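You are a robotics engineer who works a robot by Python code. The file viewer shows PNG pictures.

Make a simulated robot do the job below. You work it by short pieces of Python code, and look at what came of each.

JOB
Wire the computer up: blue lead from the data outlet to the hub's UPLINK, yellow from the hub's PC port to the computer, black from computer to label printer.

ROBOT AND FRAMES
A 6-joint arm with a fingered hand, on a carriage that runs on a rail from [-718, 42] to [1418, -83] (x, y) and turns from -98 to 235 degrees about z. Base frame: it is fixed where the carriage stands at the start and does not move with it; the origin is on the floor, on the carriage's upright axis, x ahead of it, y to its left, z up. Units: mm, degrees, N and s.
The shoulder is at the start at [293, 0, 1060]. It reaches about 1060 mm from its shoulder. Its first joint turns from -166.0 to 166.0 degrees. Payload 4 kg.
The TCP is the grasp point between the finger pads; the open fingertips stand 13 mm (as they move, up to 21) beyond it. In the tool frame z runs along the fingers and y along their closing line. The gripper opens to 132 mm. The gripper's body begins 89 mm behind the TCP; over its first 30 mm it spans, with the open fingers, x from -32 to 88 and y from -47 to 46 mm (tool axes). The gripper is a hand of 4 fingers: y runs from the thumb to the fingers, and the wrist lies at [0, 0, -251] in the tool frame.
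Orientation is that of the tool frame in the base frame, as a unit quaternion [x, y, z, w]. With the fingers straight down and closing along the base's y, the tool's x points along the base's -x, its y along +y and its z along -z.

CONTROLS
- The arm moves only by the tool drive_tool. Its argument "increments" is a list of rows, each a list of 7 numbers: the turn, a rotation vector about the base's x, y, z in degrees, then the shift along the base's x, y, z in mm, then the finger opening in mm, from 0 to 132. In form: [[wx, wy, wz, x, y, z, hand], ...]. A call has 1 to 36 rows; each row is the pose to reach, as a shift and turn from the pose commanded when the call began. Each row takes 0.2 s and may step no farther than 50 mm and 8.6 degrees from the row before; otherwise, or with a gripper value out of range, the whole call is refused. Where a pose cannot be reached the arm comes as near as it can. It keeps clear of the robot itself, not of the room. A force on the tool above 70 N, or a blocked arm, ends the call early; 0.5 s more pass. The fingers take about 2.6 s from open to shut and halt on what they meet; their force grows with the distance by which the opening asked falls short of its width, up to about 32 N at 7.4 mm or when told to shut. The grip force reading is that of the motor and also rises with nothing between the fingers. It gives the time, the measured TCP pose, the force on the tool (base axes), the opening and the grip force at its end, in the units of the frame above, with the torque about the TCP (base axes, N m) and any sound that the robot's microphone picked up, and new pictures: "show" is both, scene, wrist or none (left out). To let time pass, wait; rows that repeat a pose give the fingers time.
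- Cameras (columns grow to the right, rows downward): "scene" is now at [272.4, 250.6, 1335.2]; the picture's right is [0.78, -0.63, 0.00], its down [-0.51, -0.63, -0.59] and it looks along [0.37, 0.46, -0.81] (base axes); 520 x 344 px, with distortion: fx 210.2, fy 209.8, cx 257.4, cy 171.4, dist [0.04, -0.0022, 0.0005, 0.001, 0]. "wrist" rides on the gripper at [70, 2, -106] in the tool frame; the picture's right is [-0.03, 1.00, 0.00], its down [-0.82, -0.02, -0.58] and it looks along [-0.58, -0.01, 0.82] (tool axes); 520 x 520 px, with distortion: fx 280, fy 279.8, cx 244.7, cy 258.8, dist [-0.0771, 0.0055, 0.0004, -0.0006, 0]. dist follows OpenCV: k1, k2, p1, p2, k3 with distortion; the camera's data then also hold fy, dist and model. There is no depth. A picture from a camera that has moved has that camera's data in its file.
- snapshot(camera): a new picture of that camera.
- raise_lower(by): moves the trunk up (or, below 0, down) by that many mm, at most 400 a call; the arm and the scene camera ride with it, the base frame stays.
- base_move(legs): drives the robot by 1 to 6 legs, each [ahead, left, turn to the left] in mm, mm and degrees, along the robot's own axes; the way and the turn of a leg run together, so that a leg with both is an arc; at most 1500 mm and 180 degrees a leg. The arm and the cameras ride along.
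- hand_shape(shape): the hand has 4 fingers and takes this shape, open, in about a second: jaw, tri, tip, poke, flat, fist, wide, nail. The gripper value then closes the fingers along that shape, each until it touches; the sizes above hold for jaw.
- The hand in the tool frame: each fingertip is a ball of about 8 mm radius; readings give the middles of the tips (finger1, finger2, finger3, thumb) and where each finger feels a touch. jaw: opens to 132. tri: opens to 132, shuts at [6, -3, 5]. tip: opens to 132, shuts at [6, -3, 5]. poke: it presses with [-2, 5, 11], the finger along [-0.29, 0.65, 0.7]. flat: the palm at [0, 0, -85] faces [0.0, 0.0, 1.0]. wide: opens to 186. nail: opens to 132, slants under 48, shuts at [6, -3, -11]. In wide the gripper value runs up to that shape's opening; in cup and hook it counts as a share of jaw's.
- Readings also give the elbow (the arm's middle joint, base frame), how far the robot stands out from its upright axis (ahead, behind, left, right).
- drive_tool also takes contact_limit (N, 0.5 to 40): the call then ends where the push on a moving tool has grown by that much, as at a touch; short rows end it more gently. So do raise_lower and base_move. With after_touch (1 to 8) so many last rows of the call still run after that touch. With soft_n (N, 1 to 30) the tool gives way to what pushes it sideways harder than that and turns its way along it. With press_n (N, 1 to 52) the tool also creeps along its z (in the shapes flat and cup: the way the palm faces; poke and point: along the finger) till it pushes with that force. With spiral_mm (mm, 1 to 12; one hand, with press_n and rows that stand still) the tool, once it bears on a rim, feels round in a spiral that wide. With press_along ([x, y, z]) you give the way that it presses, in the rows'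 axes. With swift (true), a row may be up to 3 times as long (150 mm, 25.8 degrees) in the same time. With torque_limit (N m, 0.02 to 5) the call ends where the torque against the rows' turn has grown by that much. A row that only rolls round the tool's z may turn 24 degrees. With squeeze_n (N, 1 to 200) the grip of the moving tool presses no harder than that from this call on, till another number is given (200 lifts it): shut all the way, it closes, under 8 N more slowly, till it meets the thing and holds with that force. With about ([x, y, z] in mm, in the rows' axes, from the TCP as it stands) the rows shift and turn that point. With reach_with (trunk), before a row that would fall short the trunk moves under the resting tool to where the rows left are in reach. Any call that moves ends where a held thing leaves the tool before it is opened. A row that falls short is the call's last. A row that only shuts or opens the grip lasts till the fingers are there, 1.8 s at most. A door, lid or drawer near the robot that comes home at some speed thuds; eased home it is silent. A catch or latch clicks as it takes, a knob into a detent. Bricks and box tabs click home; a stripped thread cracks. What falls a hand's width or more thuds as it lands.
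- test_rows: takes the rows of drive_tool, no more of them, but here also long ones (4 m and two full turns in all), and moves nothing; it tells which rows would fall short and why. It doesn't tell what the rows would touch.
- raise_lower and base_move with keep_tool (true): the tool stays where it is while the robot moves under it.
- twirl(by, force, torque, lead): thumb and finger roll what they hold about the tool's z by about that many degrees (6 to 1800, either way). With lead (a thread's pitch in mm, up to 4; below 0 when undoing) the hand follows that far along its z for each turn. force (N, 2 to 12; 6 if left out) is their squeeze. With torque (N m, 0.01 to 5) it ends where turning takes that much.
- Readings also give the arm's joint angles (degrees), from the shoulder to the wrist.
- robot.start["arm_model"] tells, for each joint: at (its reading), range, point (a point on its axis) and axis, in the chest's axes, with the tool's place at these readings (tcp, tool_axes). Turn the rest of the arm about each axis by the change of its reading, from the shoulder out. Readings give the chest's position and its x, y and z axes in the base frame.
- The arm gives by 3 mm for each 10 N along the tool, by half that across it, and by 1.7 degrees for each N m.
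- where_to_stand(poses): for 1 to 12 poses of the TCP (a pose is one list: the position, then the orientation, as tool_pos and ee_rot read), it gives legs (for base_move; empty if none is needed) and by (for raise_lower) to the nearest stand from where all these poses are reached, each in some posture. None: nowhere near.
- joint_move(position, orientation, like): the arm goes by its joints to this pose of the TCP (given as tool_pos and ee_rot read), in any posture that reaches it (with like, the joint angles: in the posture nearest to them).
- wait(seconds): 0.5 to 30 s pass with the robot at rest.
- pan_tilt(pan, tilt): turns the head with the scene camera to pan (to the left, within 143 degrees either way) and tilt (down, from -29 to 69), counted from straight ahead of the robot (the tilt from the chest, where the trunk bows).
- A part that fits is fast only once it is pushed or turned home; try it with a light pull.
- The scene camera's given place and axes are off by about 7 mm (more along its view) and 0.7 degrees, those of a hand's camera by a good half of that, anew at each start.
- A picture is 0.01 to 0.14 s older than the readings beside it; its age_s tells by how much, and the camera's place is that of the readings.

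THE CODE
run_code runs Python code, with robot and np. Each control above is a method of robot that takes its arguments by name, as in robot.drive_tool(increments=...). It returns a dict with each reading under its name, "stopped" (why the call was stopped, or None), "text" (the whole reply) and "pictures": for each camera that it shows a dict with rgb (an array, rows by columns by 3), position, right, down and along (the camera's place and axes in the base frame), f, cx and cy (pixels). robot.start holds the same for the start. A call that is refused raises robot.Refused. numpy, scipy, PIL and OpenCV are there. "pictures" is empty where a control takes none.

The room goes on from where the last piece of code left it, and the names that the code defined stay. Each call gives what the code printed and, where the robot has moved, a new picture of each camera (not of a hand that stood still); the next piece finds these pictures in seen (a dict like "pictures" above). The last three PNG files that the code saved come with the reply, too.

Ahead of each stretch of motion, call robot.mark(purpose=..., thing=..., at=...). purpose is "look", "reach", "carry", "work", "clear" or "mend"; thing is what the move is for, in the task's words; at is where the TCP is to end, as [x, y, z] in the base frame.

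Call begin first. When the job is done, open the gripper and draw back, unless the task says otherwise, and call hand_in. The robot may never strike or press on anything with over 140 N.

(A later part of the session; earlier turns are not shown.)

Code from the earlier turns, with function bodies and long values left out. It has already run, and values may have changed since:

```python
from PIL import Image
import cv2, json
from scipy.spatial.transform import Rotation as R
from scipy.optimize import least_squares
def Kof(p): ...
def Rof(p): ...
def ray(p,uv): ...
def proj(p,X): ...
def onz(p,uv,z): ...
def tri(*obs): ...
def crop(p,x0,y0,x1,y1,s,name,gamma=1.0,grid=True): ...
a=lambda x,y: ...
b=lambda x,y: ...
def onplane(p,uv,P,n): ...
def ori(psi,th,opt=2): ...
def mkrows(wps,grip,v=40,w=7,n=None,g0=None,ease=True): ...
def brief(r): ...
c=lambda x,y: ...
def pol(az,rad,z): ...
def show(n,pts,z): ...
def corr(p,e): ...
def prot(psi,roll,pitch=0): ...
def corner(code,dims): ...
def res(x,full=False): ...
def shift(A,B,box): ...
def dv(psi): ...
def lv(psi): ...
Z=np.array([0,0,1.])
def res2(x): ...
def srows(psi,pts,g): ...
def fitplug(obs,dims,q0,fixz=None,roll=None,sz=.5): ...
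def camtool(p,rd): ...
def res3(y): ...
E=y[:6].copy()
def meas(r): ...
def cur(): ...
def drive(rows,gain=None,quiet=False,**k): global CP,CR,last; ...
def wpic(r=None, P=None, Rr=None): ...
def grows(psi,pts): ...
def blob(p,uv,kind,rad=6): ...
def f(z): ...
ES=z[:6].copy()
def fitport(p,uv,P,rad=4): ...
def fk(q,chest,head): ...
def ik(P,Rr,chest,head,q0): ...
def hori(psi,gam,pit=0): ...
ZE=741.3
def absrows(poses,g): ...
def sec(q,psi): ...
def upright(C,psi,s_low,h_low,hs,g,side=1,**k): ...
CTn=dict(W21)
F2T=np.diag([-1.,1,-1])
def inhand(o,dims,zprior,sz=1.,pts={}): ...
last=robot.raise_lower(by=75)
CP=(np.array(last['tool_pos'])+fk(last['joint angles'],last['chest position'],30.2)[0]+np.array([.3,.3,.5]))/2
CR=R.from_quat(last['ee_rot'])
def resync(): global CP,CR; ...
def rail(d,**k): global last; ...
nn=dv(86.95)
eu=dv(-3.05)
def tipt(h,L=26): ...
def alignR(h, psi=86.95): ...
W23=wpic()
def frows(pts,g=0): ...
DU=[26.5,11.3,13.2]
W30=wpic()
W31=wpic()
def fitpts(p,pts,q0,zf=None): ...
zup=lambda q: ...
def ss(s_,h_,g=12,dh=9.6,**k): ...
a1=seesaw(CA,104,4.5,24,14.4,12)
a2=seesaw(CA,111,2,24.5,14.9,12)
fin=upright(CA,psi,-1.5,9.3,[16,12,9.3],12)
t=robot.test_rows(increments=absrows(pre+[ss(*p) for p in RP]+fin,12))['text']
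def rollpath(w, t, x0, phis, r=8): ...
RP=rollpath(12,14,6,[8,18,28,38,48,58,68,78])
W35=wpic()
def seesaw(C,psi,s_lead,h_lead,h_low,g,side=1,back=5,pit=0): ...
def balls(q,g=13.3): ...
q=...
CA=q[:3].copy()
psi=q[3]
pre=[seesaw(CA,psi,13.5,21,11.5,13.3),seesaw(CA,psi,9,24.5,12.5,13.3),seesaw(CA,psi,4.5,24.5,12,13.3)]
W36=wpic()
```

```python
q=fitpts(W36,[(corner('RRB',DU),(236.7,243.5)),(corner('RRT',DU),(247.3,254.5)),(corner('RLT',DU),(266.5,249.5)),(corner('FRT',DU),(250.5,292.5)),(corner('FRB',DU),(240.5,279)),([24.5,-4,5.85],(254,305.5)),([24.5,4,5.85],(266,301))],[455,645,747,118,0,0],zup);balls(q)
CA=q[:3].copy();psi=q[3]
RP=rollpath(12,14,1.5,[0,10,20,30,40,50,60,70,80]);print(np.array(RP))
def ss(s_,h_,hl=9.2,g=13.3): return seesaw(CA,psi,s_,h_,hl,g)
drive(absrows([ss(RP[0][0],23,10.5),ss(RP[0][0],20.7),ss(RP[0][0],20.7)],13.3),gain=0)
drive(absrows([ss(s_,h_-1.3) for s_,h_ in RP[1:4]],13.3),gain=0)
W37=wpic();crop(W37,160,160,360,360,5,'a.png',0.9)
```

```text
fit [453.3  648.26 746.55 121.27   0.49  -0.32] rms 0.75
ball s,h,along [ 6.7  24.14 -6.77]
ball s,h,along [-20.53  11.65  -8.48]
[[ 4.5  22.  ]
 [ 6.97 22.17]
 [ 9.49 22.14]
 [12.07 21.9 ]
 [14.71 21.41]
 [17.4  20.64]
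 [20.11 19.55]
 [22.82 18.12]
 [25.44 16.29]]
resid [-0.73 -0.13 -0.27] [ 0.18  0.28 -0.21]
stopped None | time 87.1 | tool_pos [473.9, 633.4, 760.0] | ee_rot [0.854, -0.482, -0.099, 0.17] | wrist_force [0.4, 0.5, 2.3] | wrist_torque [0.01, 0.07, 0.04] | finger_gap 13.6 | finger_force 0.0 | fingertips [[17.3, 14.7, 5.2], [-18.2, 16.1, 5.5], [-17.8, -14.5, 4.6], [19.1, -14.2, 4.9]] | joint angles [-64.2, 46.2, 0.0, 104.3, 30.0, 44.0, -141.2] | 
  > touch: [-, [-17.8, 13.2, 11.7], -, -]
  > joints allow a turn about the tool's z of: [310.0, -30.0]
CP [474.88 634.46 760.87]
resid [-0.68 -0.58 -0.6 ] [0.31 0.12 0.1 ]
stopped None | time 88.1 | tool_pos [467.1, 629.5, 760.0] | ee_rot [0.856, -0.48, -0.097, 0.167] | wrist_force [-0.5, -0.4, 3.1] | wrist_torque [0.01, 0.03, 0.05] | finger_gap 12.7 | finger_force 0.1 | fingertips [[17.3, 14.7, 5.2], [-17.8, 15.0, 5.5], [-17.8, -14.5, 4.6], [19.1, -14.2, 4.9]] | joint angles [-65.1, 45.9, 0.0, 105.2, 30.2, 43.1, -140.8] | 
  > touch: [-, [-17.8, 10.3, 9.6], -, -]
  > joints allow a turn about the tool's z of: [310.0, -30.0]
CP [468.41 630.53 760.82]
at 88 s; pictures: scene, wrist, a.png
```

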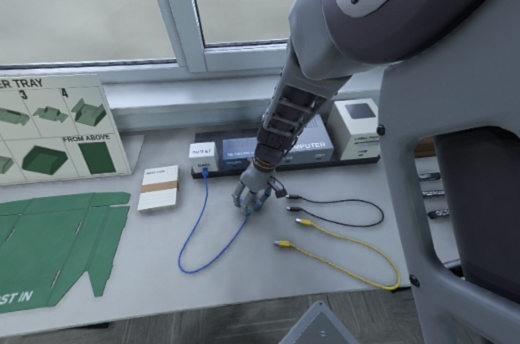

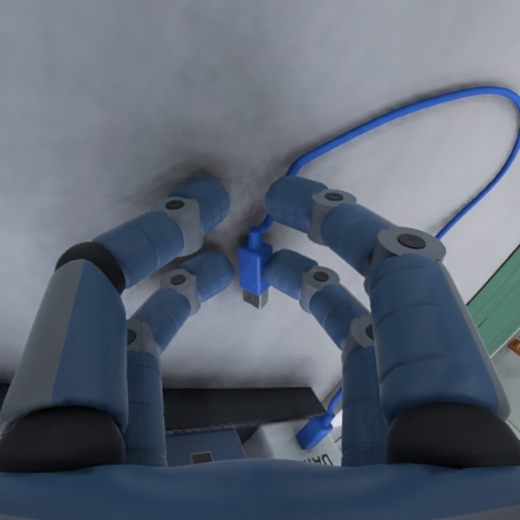

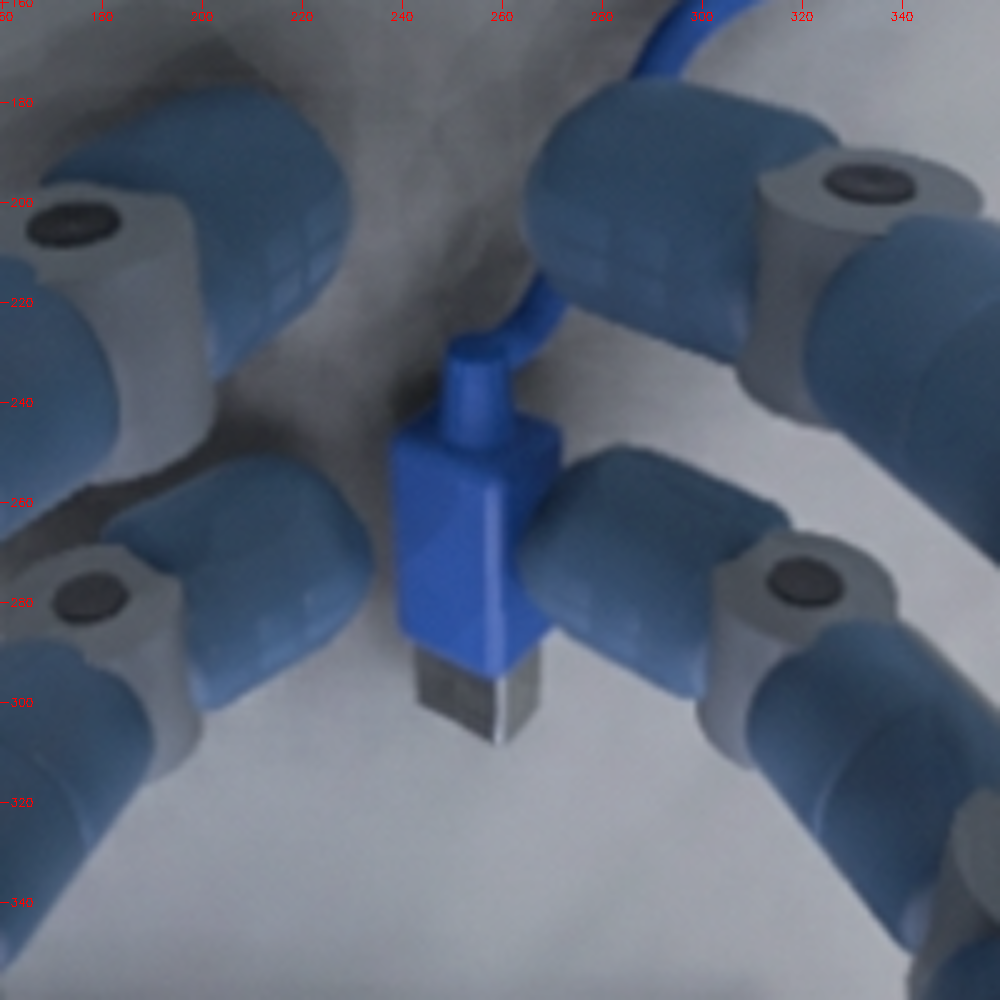

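```python
q=fitpts(W37,[(corner('RRB',DU),(238,247)),(corner('RRT',DU),(258.5,256.5)),(corner('RLT',DU),(272,246)),(corner('FRT',DU),(259,295)),(corner('FRB',DU),(239.5,286))],[450,645,749,121,-30,0],zup);balls(q)
RP=rollpath(12,14,1.5,[40,50,60])
drive(absrows([ss(s_,h_-1.4) for s_,h_ in RP],13.3),gain=0)
W38=wpic();crop(W38,160,160,360,360,5,'a.png',0.9)
```

```text
fit [450.19 645.57 748.47 122.48 -28.44  -1.53] rms 0.57
ball s,h,along [ 8.12 20.62 -4.15]
ball s,h,along [-19.63   9.24  -4.7 ]
resid [-0.73 -1.61 -0.95] [0.12 0.07 0.08]
stopped None | time 89.3 | tool_pos [461.6, 624.1, 758.7] | ee_rot [0.862, -0.484, -0.075, 0.131] | wrist_force [-1.4, 0.7, 1.8] | wrist_torque [0.03, -0.01, -0.03] | finger_gap 12.8 | finger_force 0.0 | fingertips [[17.3, 14.7, 5.2], [-17.7, 14.5, 5.8], [-18.2, -14.8, 6.1], [17.8, -14.5, 5.4]] | joint angles [-67.9, 44.3, 0.0, 107.6, 26.3, 38.2, -135.5] | 
  > touch: [-, [-17.4, 8.0, 6.1], [-17.8, -7.8, 5.8], [22.6, -15.5, 14.8]]
  > joints allow a turn about the tool's z of: [300.0, -30.0]
CP [461.56 626.37 759.75]
at 89 s; pictures: scene, wrist, a.png
```

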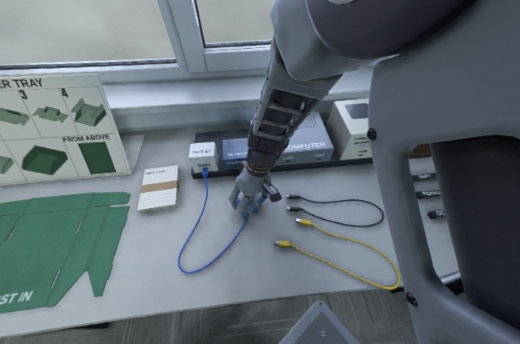

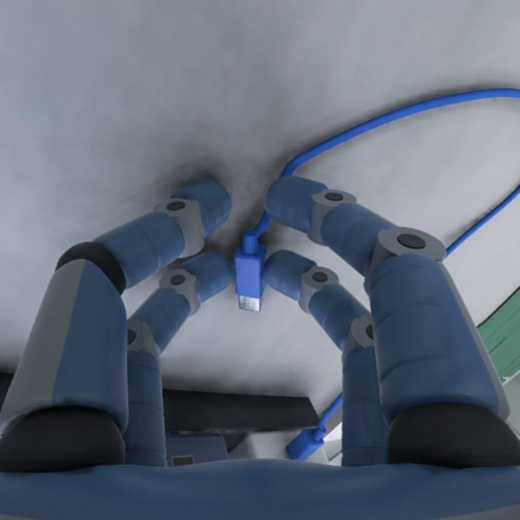

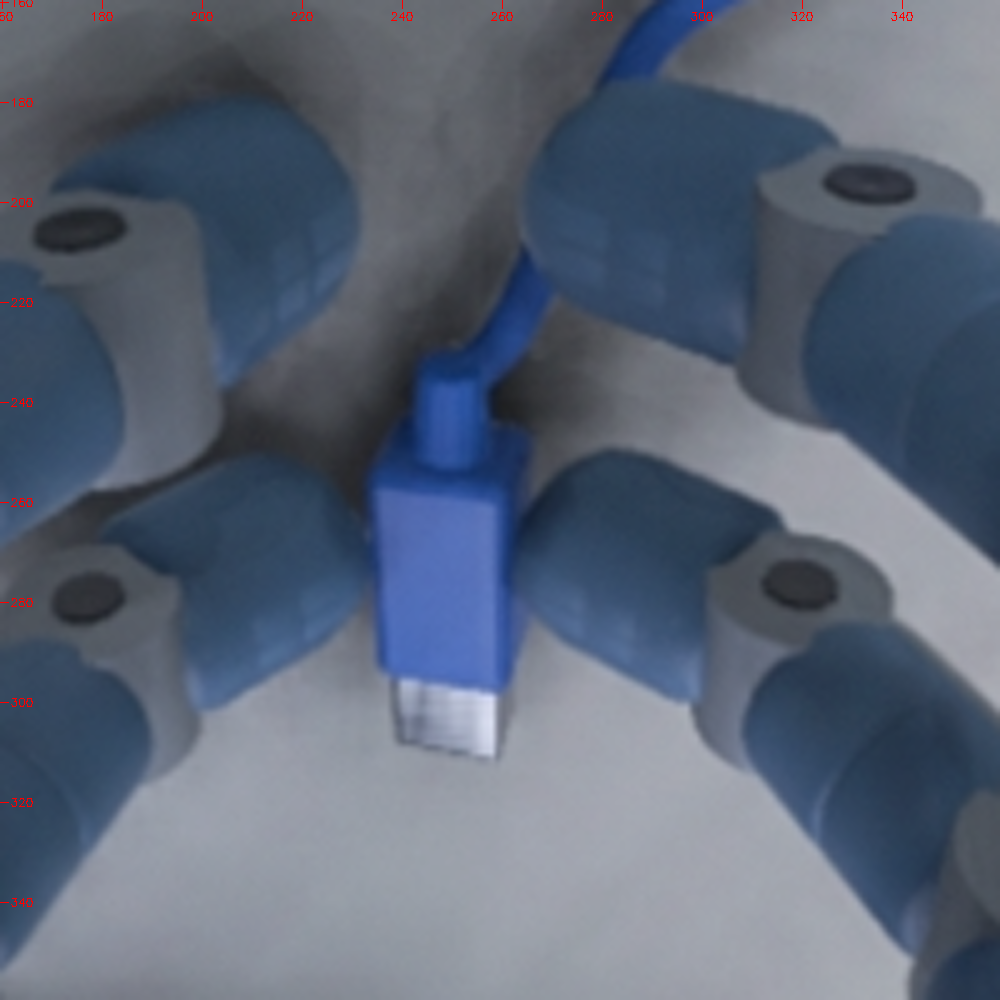

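```python
RP=rollpath(12,14,1.5,[68,76])
drive(absrows([ss(s_,h_-1.4,9.4) for s_,h_ in RP],13.3),gain=0,quiet=True)
W39=wpic();crop(W39,190,220,310,330,6,'b.png',0.9)
robot.mark(purpose="reach",thing="blue lead, second plug",at=list(CP))
drive([[0,0,0,0,0,0.5,0],[0,0,0,0,0,1,0]],squeeze_n=22,gain=0,quiet=True)
robot.mark(purpose="carry",thing="blue lead, second plug, to the hub's UPLINK",at=[442,700,798])
p0,r0=cur()
drive(mkrows([(p0+[0,5,28],hori(110,5))],0,v=12))
W40=wpic();crop(W40,190,220,310,330,8,'a.png',0.9)
```

```text
resid [-0.91 -1.31 -1.39] [-0.1  -0.08 -0.27]
stopped None | time 93.4 | tool_pos [456.5, 626.9, 786.5] | ee_rot [0.817, -0.575, -0.024, 0.036] | wrist_force [0.3, 0.0, -0.4] | wrist_torque [0.01, 0.03, -0.01] | finger_gap 0.1 | finger_force 21.5 | fingertips [[18.0, 5.2, 7.5], [-17.8, 11.0, 5.0], [-18.0, -13.1, 4.4], [18.2, -3.5, 4.6]] | joint angles [-73.5, 38.6, 0.0, 111.4, 9.6, 30.9, -104.2] | 
  > touch: [-, [-18.8, 7.1, 1.8], [-17.7, -7.8, 4.7], -]
  > joints allow a turn about the tool's z of: [270.0, -70.0]
CP [457.58 628.76 787.38]
at 93 s; pictures: scene, wrist, b.png, a.png
```

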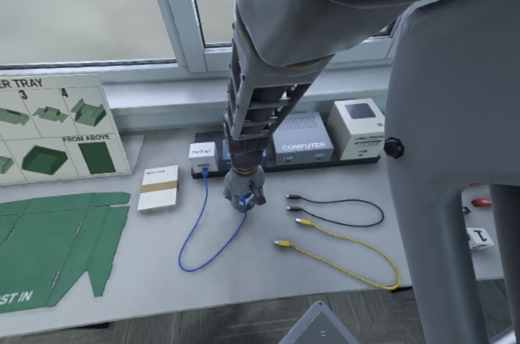

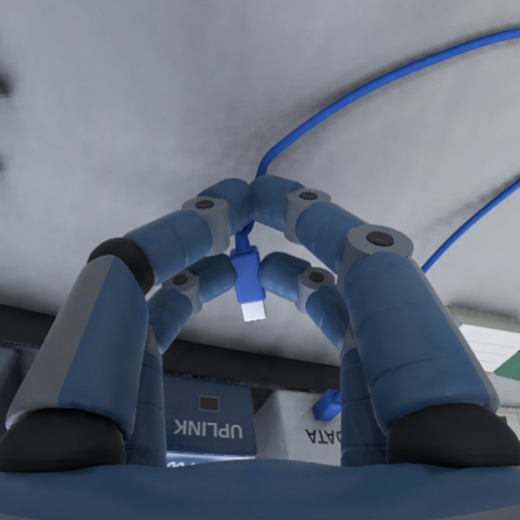

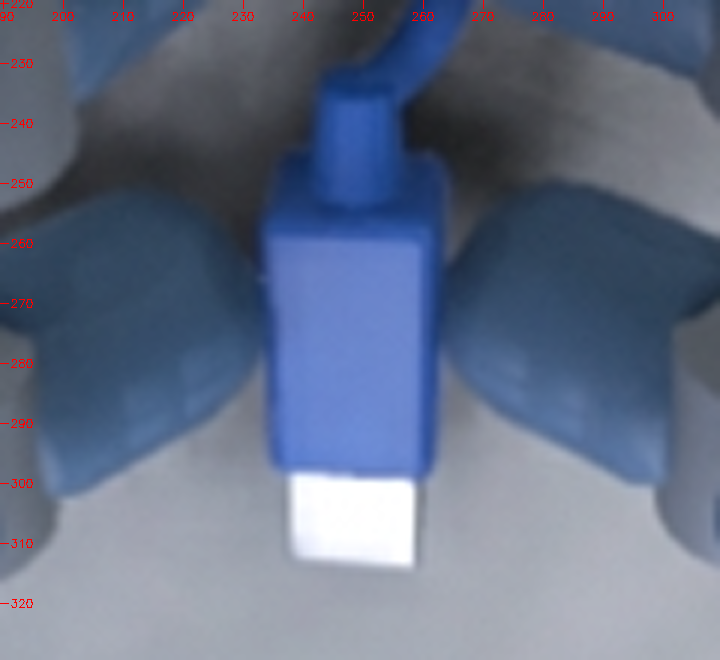

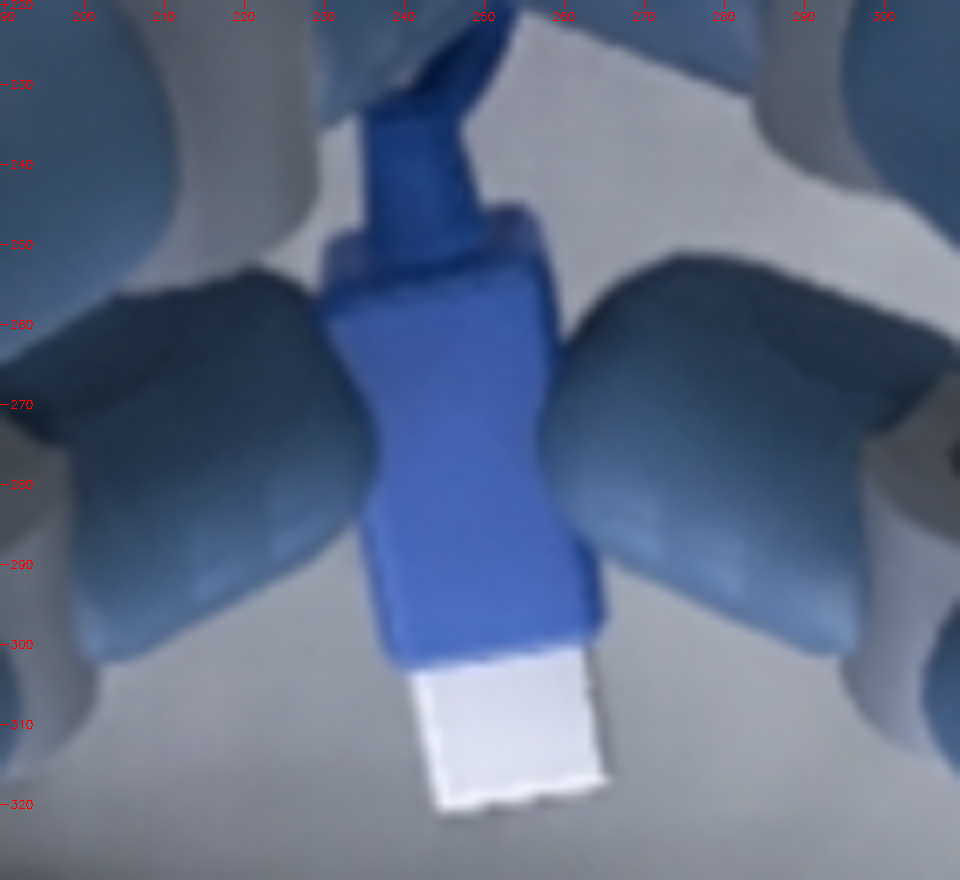

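```python
DJ=[27,13.7,11.6]
h21b=inhand(dict(RRT=(236,261.3),RLT=(265,261.3),FRT=(235.2,302.5),FLT=(263,302.7),RRB=(236.7,248.7),RLB=(264.7,249)),DJ,8.4,1,pts={(26,-5.85,2.8):(237.3,316.3),(26,5.85,2.8):(259.3,316.8)})
h40=inhand(dict(RRT=(229.5,258),RLT=(258.3,253),FRT=(238,304),FLT=(265.5,299),RRB=(230,249.5),RLB=(256.5,244)),DJ,8,1,pts={(26,-5.85,2.8):(244,321),(26,5.85,2.8):(265.5,317)})
h40b=inhand(dict(RRT=(229.5,258),RLT=(258.3,253),FRT=(238,304),FLT=(265.5,299),RRB=(230,249.5),RLB=(256.5,244)),DJ,8,5,pts={(26,-5.85,2.8):(244,321),(26,5.85,2.8):(265.5,317)})
FP=np.array([352.5,762.2,789.3])
for W,u in((W30,(324,404.2)),(W31,(315,410)),(W40,(209,403.3))): print('uplink',onplane(corr(W,E),u,FP,nn))
for W,u in((W30,(206,405)),(W31,(218,411))): print('pc',onplane(corr(W,E),u,FP,nn))
crop(W31,190,380,350,460,6,'a.png',0.7);crop(W40,160,370,280,450,8,'b.png',0.7)
```

```text
in hand: centre [-23.99  -0.52   8.43] yaw,roll,pitch [-2.46  0.8   1.58] rms 0.93
in hand: centre [-22.68  -1.71   8.41] yaw,roll,pitch [ 7.48 -4.71 10.52] rms 1.14
in hand: centre [-22.99  -1.71   8.8 ] yaw,roll,pitch [ 7.51 -4.71 10.79] rms 1.13
uplink [444.28 757.31 789.01]
uplink [443.08 757.37 788.8 ]
uplink [444.   757.32 791.3 ]
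pc [511.64 753.72 788.73]
pc [510.51 753.78 788.73]
at 93 s; pictures: a.png, b.png
```

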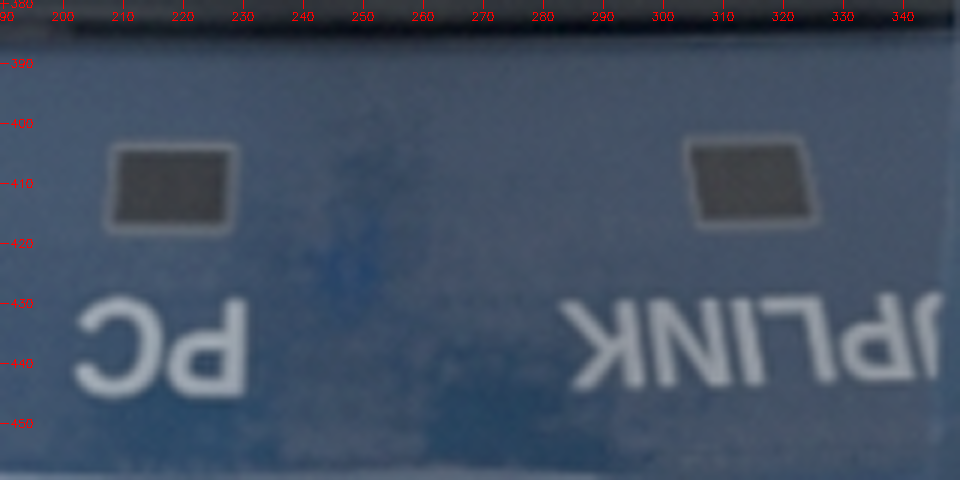

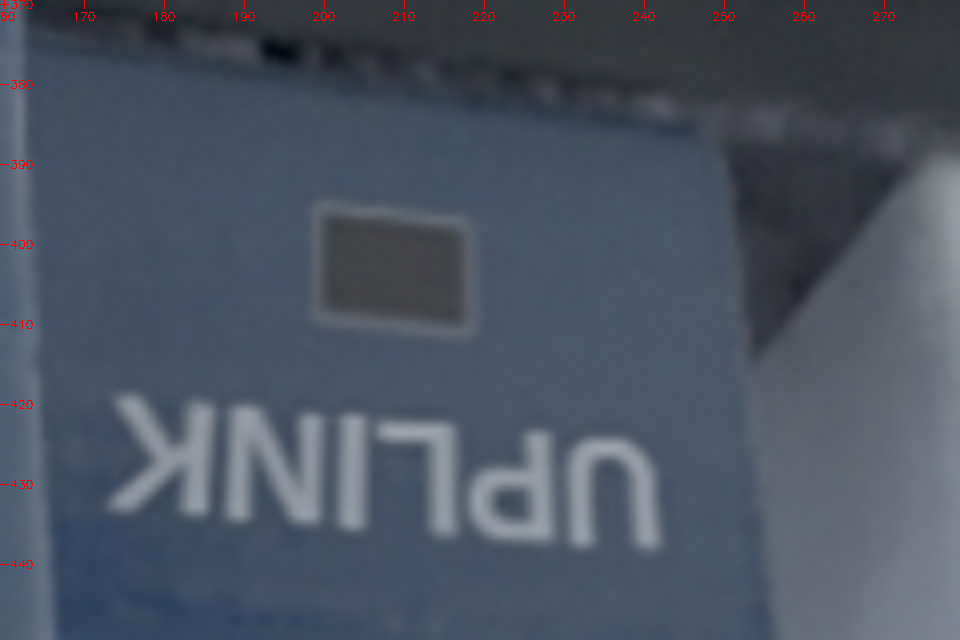

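```python
pc=corr(CTn,E)
for n,u,v in[('DIP',(349,197),(331,277)),('PIP',(425,244),(381,334))]:
    s=least_squares(lambda w:np.r_[proj(pc,[18+w[2],w[0],w[1]])[0]-u,proj(pc,[-18+w[2],w[0],w[1]])[0]-v],[35,-10,10]);print(n,s.x,s.fun)
print('hub top',onplane(corr(W31,E),(260,458.5),FP,nn),'outlet top',onplane(corr(W23,E),(250,424),FP,nn))
for k in(1,.7,.5):
    H=h40.copy();H[3:6]*=k;Ri=alignR(H);T=np.array([443.7,757.3,789])-Ri.apply(h40[:3])-13.5*nn
    print(k,[ (n,round(float((T+Ri.apply(p_)-FP)@nn),1),round(float((T+Ri.apply(p_))[2]),1)) for n,p_ in[('DIP',[-28,28,-6]),('DIP',[-28,-28,-6]),('PIP',[-31,40,-30]),('PIP',[-31,-40,-30])]])
```

```text
DIP [ 33.96 -13.62  10.56] [-0.97 -0.18  1.17  0.24]
PIP [ 43.17 -45.72  11.75] [-2.75 -1.07  3.51  1.5 ]
hub top [482.58 755.27 818.73] outlet top [350.97 762.28 844.85]
1 [('DIP', -1.9, 803.8), ('DIP', -9.1, 800.6), ('PIP', 6.9, 827.5), ('PIP', -3.3, 822.8)]
0.7 [('DIP', -3.7, 803.9), ('DIP', -8.8, 801.4), ('PIP', 3.4, 827.8), ('PIP', -3.9, 824.2)]
0.5 [('DIP', -5.0, 803.9), ('DIP', -8.6, 801.9), ('PIP', 1.0, 827.9), ('PIP', -4.2, 825.1)]
at 93 s; pictures: none, as the robot has not moved
```

```python
H=h40.copy();H[5]=9.3;H[4]=-4.5
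Pp=np.array([443.7,757.3,789.1]);Ri=alignR(H)
T=Pp-12*nn-Ri.apply(tipt(h40))
rows=mkrows([(T-22*nn+2*Z,Ri),(T,Ri)],0,v=16);t=robot.test_rows(increments=rows)['text'];print(t.split('\n')[0])
if t.startswith('every'):
    drive(rows,gain=.6)
    W41=wpic();crop(W41,190,240,310,380,8,'a.png',0.8)
```

```text
every row is in reach
resid [-1.62  0.03 -1.32] [-0.11 -0.05  0.15]
stopped None | time 95.3 | tool_pos [434.7, 697.9, 799.9] | ee_rot [-0.64, 0.763, -0.034, -0.084] | wrist_force [-0.3, -0.4, 0.4] | wrist_torque [0.02, 0.0, -0.01] | finger_gap 0.1 | finger_force 21.9 | fingertips [[18.0, 5.2, 7.5], [-17.8, 11.0, 5.0], [-18.0, -13.1, 4.4], [18.2, -3.5, 4.6]] | joint angles [-73.0, 47.2, 0.0, 89.9, 8.9, 51.1, -72.7] | 
  > touch: [-, [-19.5, 6.6, 2.2], [-18.2, -7.4, 4.9], -]
  > joints allow a turn about the tool's z of: [240.0, -100.0]
CP [435.88 699.   799.98]
at 95 s; pictures: scene, wrist, a.png
```

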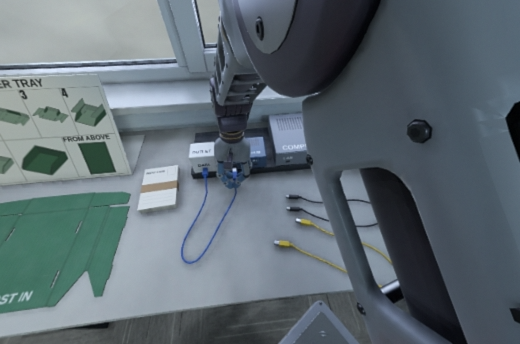

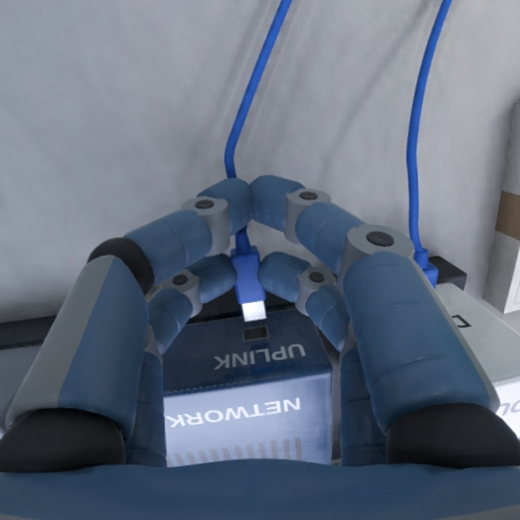

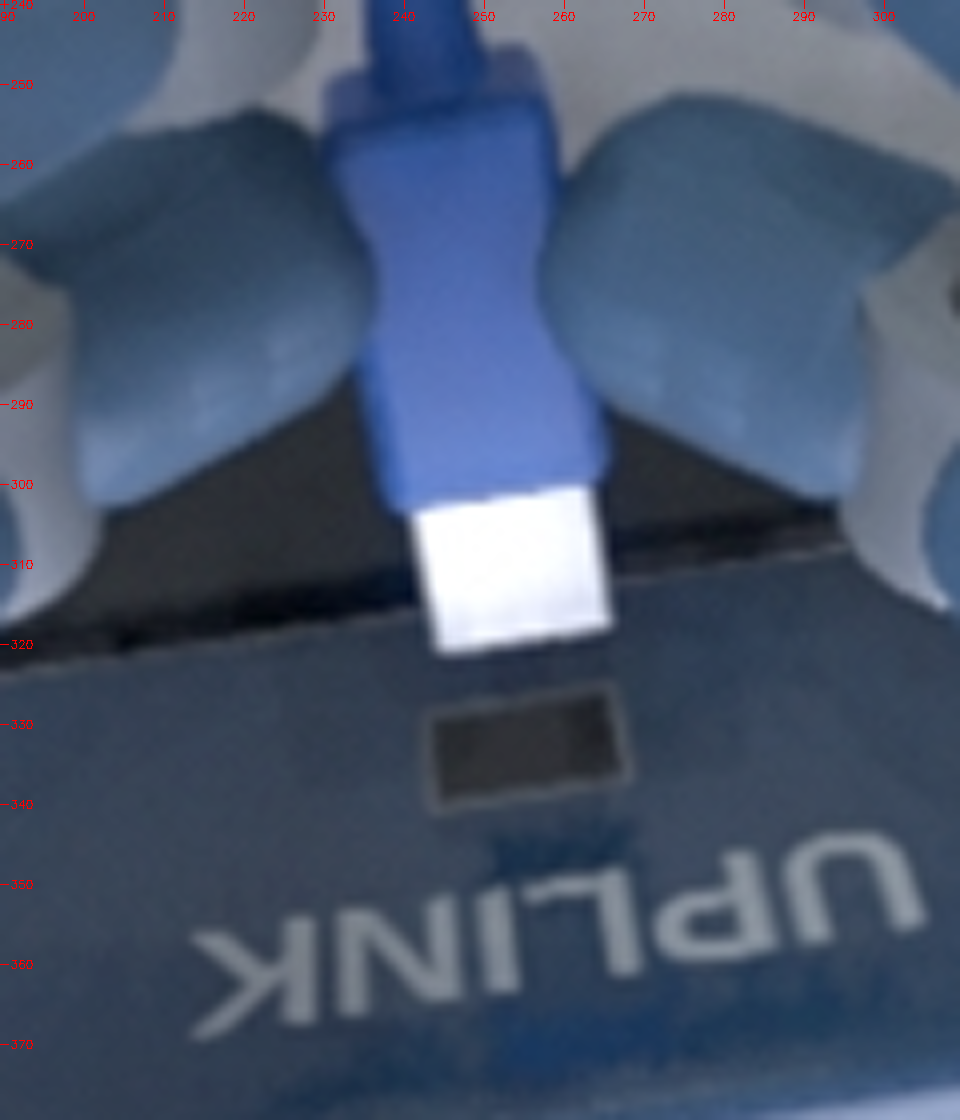

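```python
def aim(W,uv,h,L=26):
    Q=onplane(corr(W,E),uv,FP,nn);tp=CP+CR.apply(tipt(h,L));d=Q-tp;print('port',Q,'tip',tp,'ahead,right,up',d@nn,d@eu,d[2]);return d@nn,d@eu,d[2]
f_,s_,z_=aim(W41,(255.6,332.5),h40)
print(proj(corr(CTn,E),[h40[:3]+F2T@prot(*h40[3:6]).apply(k) for k in[(26,-5.85,2.8),(26,5.85,2.8)]]))
```

```text
port [443.59 757.35 788.35] tip [442.02 745.33 788.26] ahead,right,up 12.083967468662621 0.9232945715161843 0.09465659916770619
[[244.21 320.18]
 [265.39 316.77]]
at 95 s; pictures: none, as the robot has not moved
```

```python
robot.mark(purpose="work",thing="blue lead: plug into the hub's UPLINK",at=list(CP+24*nn))
drive(frows([(k,.9,.2) for k in(4,8,10,12,14,16,18)]),contact_limit=6,gain=.1)
W42=wpic();crop(W42,190,240,310,380,8,'a.png',0.7);print('tip',(CP+CR.apply(tipt(h40))-FP)@nn)
```

```text
stopped stopped in row 7: the force on the tool changed by as much as was asked; the commanded pose now lies on the row's line, as far along as the tool got | time 97.5 | tool_pos [438.3, 713.5, 797.8] | ee_rot [-0.64, 0.763, -0.034, -0.084] | wrist_force [0.7, -1.3, 2.0] | wrist_torque [-0.01, 0.0, 0.0] | finger_gap 0.1 | finger_force 21.7 | fingertips [[18.0, 5.2, 7.5], [-17.8, 11.0, 5.0], [-18.0, -13.1, 4.4], [18.2, -3.5, 4.6]] | joint angles [-72.6, 48.7, 0.0, 86.7, 8.6, 52.7, -72.8] | 
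  > touch: [-, [-19.1, 7.5, 2.8], [-17.7, -8.1, 4.5], -]
  > joints allow a turn about the tool's z of: [240.0, -100.0]
  > stopped in row 7: the force on the tool changed by as much as was asked; the commanded pose now lies on the row's line, as far along as the tool got
CP [438.93 713.76 799.01]
tip 2.8129657372383874
at 98 s; pictures: scene, wrist, a.png
```

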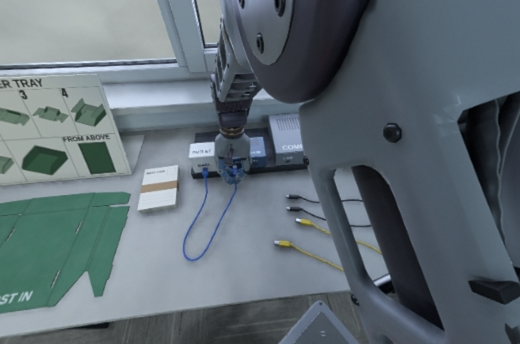

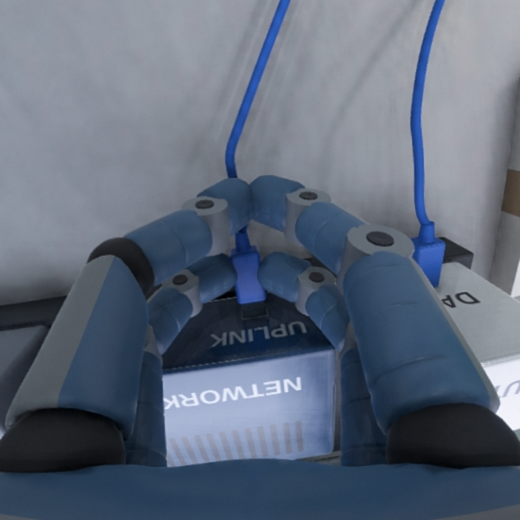

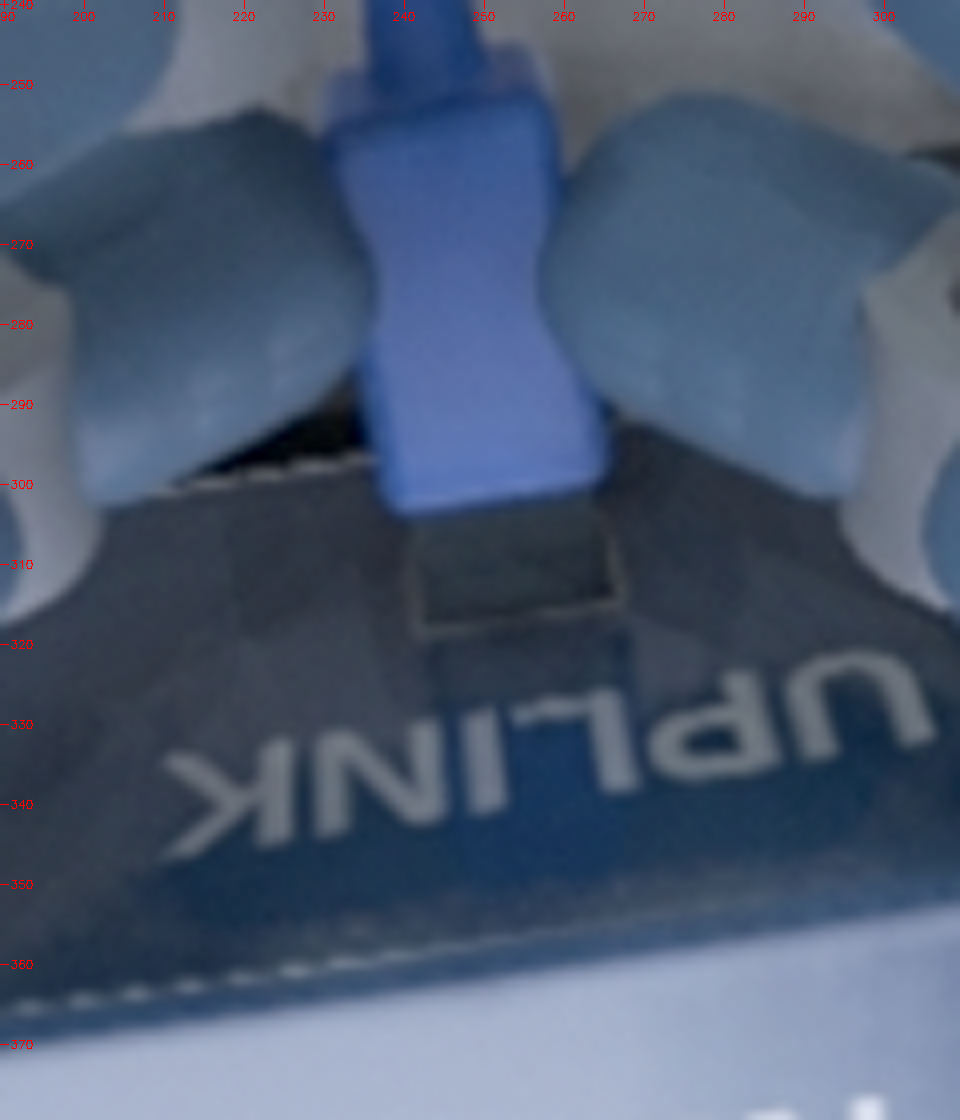

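```python
p0,r0=cur();pin=np.array([-18,-1,6.]);Pw=p0+r0.apply(pin)
full=(ori(86.95,0,1)*r0.inv()).as_rotvec()
def pose(f,k):
    Rr=R.from_rotvec(full*k)*r0;return Pw+f*nn+0.3*Z-Rr.apply(pin),Rr
drive(absrows([pose(2,0),pose(4,0),pose(6,.08),pose(8,.2),pose(10,.32),pose(11.5,.42),pose(12.7,.45)],0),contact_limit=20,gain=0)
W43=wpic();crop(W43,190,240,310,380,8,'a.png',0.6)
```

```text
resid [-2.5  -6.41  0.61] [-0.19 -0.38 -0.41]
stopped None | time 99.4 | tool_pos [437.8, 718.6, 798.8] | ee_rot [-0.66, 0.75, -0.022, -0.045] | wrist_force [-1.7, -15.7, 5.0] | wrist_torque [-0.06, -0.01, -0.05] | finger_gap 0.1 | finger_force 22.2 | fingertips [[18.0, 5.2, 7.5], [-18.5, 10.8, 2.7], [-18.0, -13.1, 4.4], [18.2, -3.5, 4.6]] | joint angles [-73.7, 47.8, 0.0, 88.3, 4.7, 48.7, -71.9] | 
  > touch: [-, [-19.3, 5.7, 3.0], [-17.6, -7.7, 5.1], -]
  > joints allow a turn about the tool's z of: [240.0, -100.0]
CP [440.24 725.64 797.95]
at 99 s; pictures: scene, wrist, a.png
```

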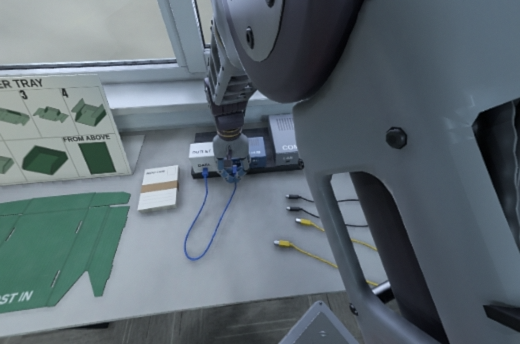

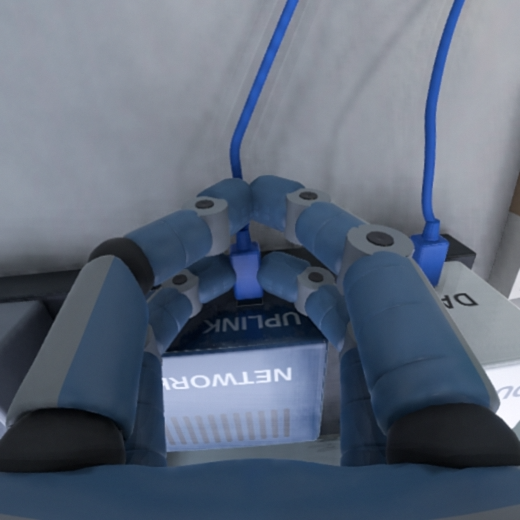

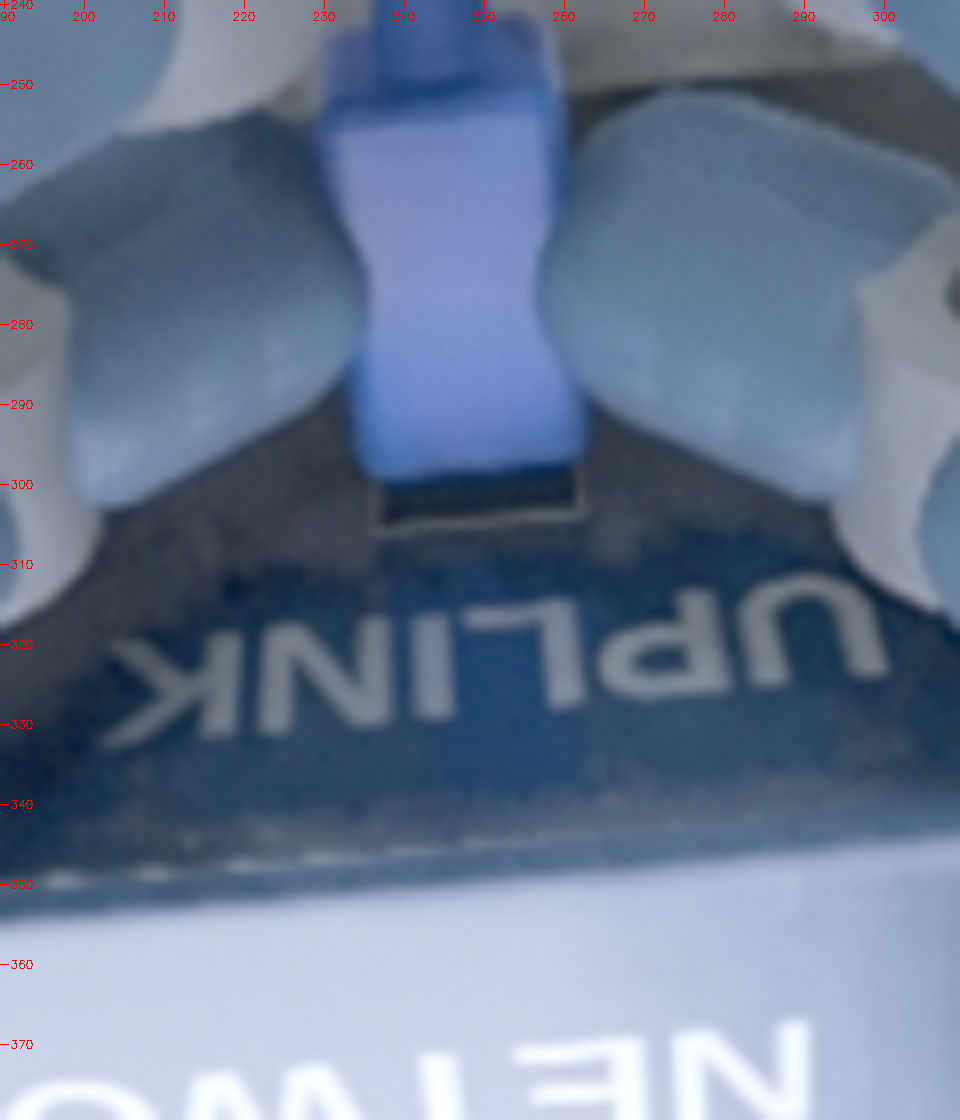

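```python
def pose(f,k,z_=0.3,s_=0):
    Rr=R.from_rotvec(full*k)*r0;return Pw+f*nn+z_*Z+s_*eu-Rr.apply(pin),Rr
drive(absrows([pose(12.2,.36,1.2,-.4),pose(12.2,.3,1.6,-.6),pose(13,.3,1.6,-.6),pose(13,.3,1.6,-.6)],0),gain=0)
W44=wpic();crop(W44,190,240,310,380,8,'a.png',0.6)
```

```text
resid [-1.12 -3.6   0.05] [-0.27  0.08 -0.2 ]
stopped None | time 100.3 | tool_pos [438.0, 721.6, 798.7] | ee_rot [-0.654, 0.754, -0.025, -0.061] | wrist_force [0.1, -9.3, 2.6] | wrist_torque [-0.03, -0.04, 0.0] | finger_gap 0.1 | finger_force 22.3 | fingertips [[18.0, 5.2, 7.5], [-18.5, 10.8, 2.7], [-18.0, -13.1, 4.4], [18.2, -3.5, 4.6]] | joint angles [-73.2, 48.5, 0.0, 86.6, 6.2, 50.8, -72.6] | 
  > touch: [-, [-19.1, 5.8, 3.0], [-18.0, -7.3, 4.8], -]
  > joints allow a turn about the tool's z of: [240.0, -100.0]
  > heard: snap
CP [439.43 726.22 799.71]
at 100 s; pictures: scene, wrist, a.png
```

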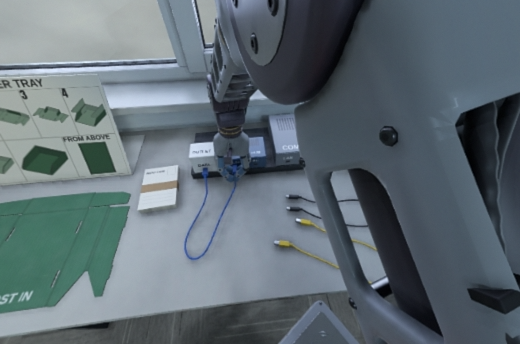

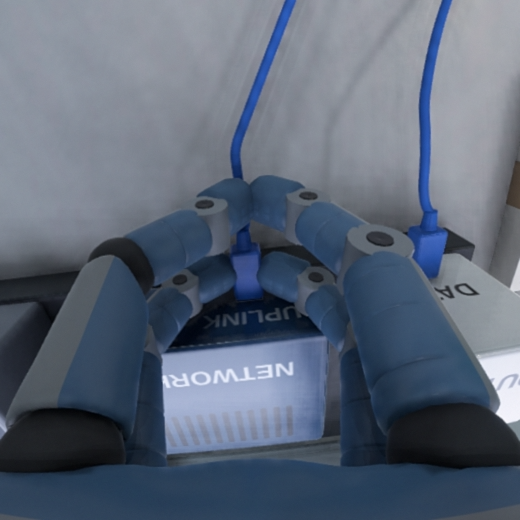

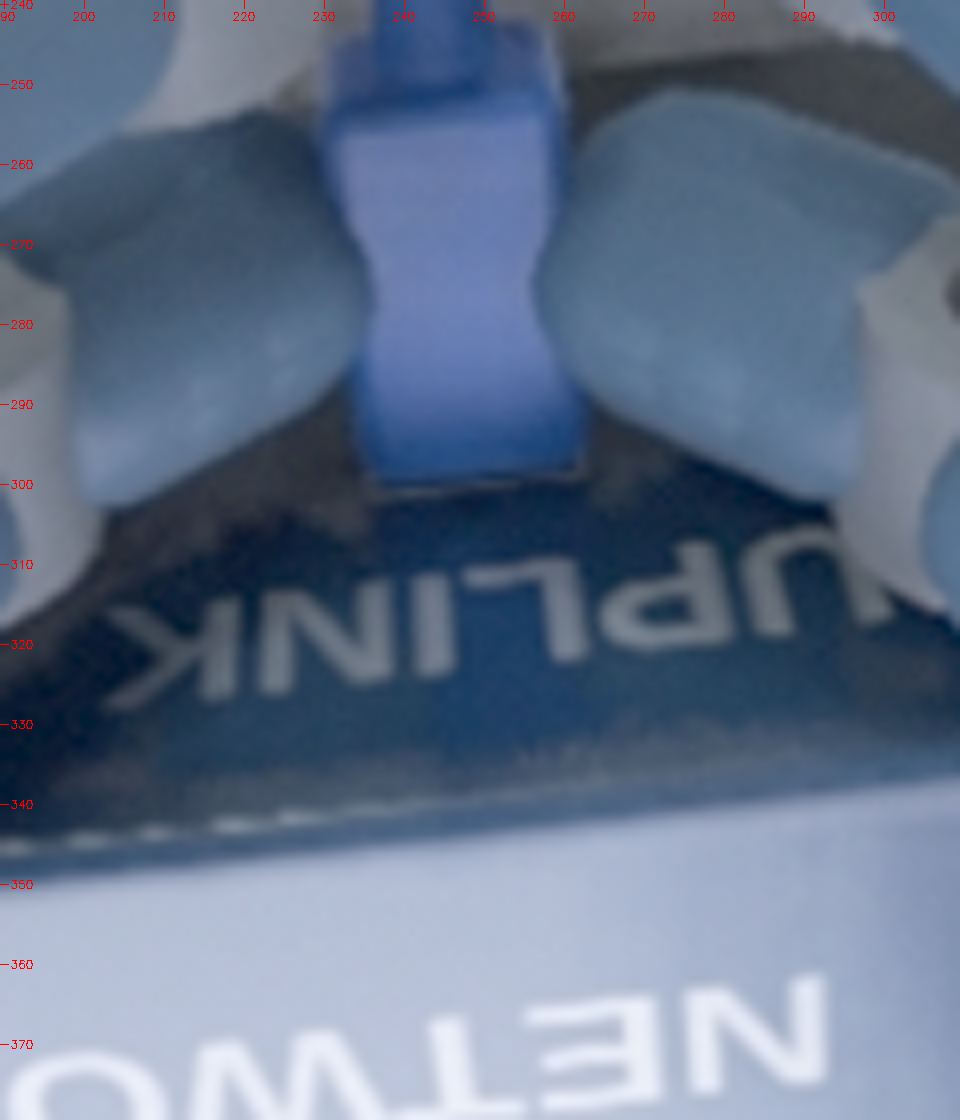

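```python
drive(frows([(1.5,0,.3),(1.5,0,.3),(1.5,0,.3)]),gain=0)
Wa=wpic()
drive(frows([(-3,0,0),(-6,0,0),(-6,0,0),(-6,0,0)]),gain=0)
W45=wpic()
Image.fromarray(np.hstack([cv2.resize((255*(W['rgb'][270:340,210:290]/255)**.6).astype(np.uint8),None,fx=7,fy=7,interpolation=cv2.INTER_CUBIC) for W in(W44,Wa,W45)])).save('a.png')
```

```text
resid [-1.55 -4.05 -0.5 ] [-0.19  0.06 -0.14]
stopped None | time 101.1 | tool_pos [438.5, 723.4, 798.9] | ee_rot [-0.654, 0.754, -0.025, -0.061] | wrist_force [-0.5, -10.4, 0.4] | wrist_torque [-0.08, -0.05, -0.04] | finger_gap 0.1 | finger_force 22.0 | fingertips [[18.0, 5.2, 7.5], [-18.5, 10.8, 2.7], [-18.0, -13.1, 4.4], [18.2, -3.5, 4.6]] | joint angles [-73.2, 48.6, 0.0, 86.4, 6.2, 51.0, -72.6] | 
  > mean force: [0.0, -10.65, 1.0]
  > touch: [-, [-18.8, 6.1, 2.6], [-18.6, -8.3, 5.0], -]
  > joints allow a turn about the tool's z of: [240.0, -100.0]
CP [439.51 727.72 800.01]
resid [-1.15  1.16  0.54] [ 0.35 -0.   -0.27]
stopped None | time 102.0 | tool_pos [437.2, 722.6, 799.9] | ee_rot [-0.653, 0.755, -0.022, -0.058] | wrist_force [0.5, 2.5, -0.7] | wrist_torque [-0.04, 0.02, 0.0] | finger_gap 0.1 | finger_force 21.5 | fingertips [[18.0, 5.2, 7.5], [-18.5, 10.8, 2.7], [-18.0, -13.1, 4.4], [18.2, -3.5, 4.6]] | joint angles [-73.2, 48.2, 0.0, 87.1, 6.2, 50.3, -72.6] | 
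  > mean force: [0.6, 1.28, -0.67]
  > touch: [-, [-18.9, 6.0, 3.2], [-17.9, -7.7, 5.4], -]
  > joints allow a turn about the tool's z of: [240.0, -100.0]
CP [439.19 721.73 800.01]
at 102 s; pictures: scene, wrist, a.png
```

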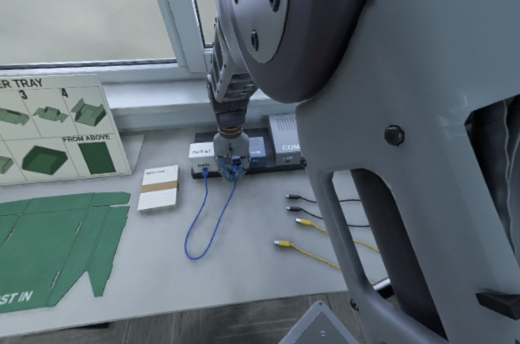

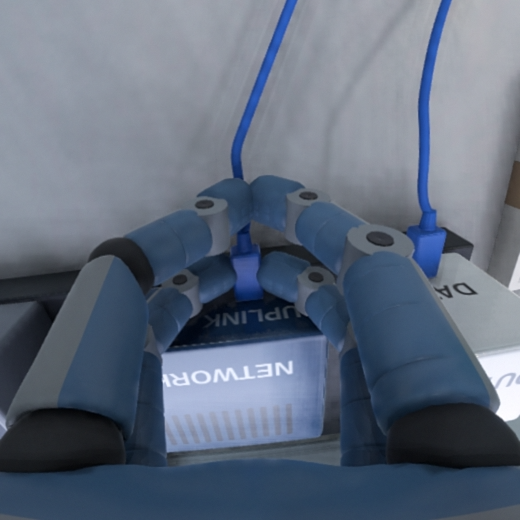

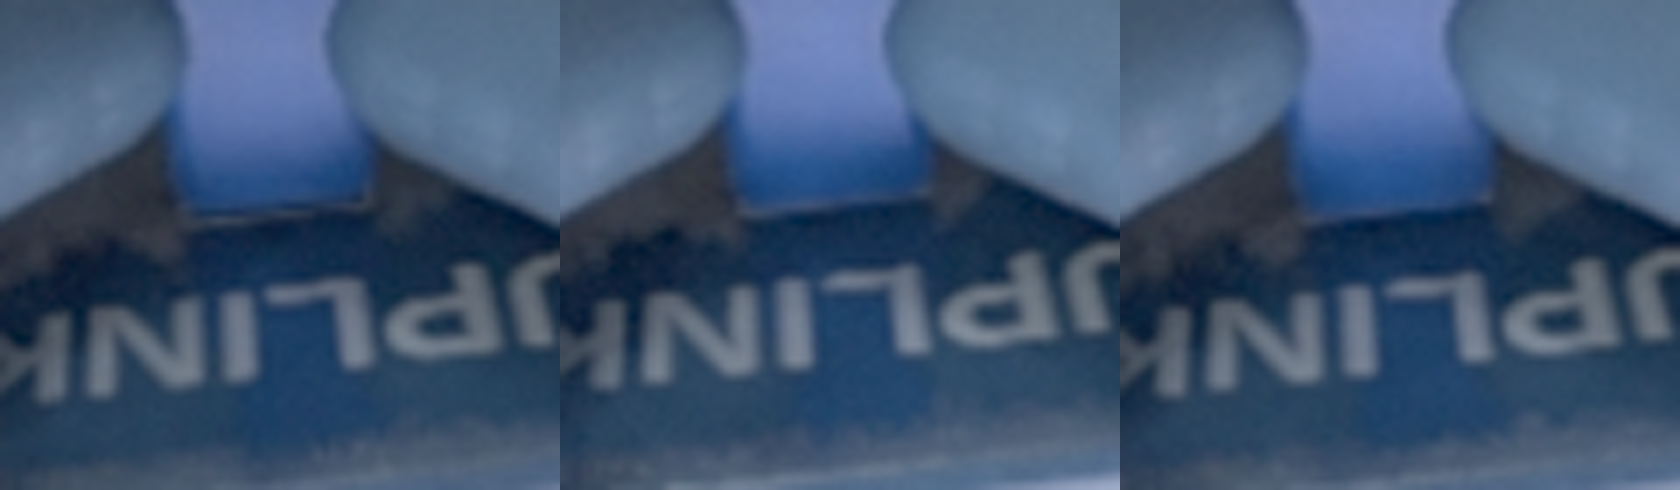

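```python
robot.mark(purpose="clear",thing="blue lead at the hub's UPLINK",at=[505,640,845])
p0,r0=cur()
rows=frows([(0,0,0),(-.5,0,0)],24)+mkrows([(p0-5*nn+22*Z,r0),(np.array([505,640,845.]),ori(105,0,1))],24,v=28)
drive(rows,show='both')
S46=last['pictures']['scene'];Sx=corr(S46,ES);W46=wpic()
crop(S46,265,185,365,265,10,'a.png',0.8)
```

```text
resid [-19.59  19.48  -0.3 ] [-0.91  0.7  -3.55]
stopped None | time 104.7 | tool_pos [485.4, 659.7, 843.1] | ee_rot [0.774, -0.633, 0.0, 0.01] | wrist_force [0.7, -0.5, -0.5] | wrist_torque [-0.05, -0.02, 0.01] | finger_gap 24.4 | finger_force 0.0 | fingertips [[18.0, 20.4, 4.9], [-17.8, 20.1, 4.7], [-17.9, -20.7, 5.5], [18.0, -19.9, 4.6]] | joint angles [-71.7, 34.6, 0.0, 106.2, 1.4, 39.9, -90.4] | 
  > out of reach, approached as far as the arm can: row 8 (row 8: the arm would meet the robot's body; short by 13.0 mm and 2.0 degrees)
  > joints allow a turn about the tool's z of: [260.0, -80.0]
CP [491.29 653.63 844.79]
at 105 s; pictures: scene, wrist, a.png
```

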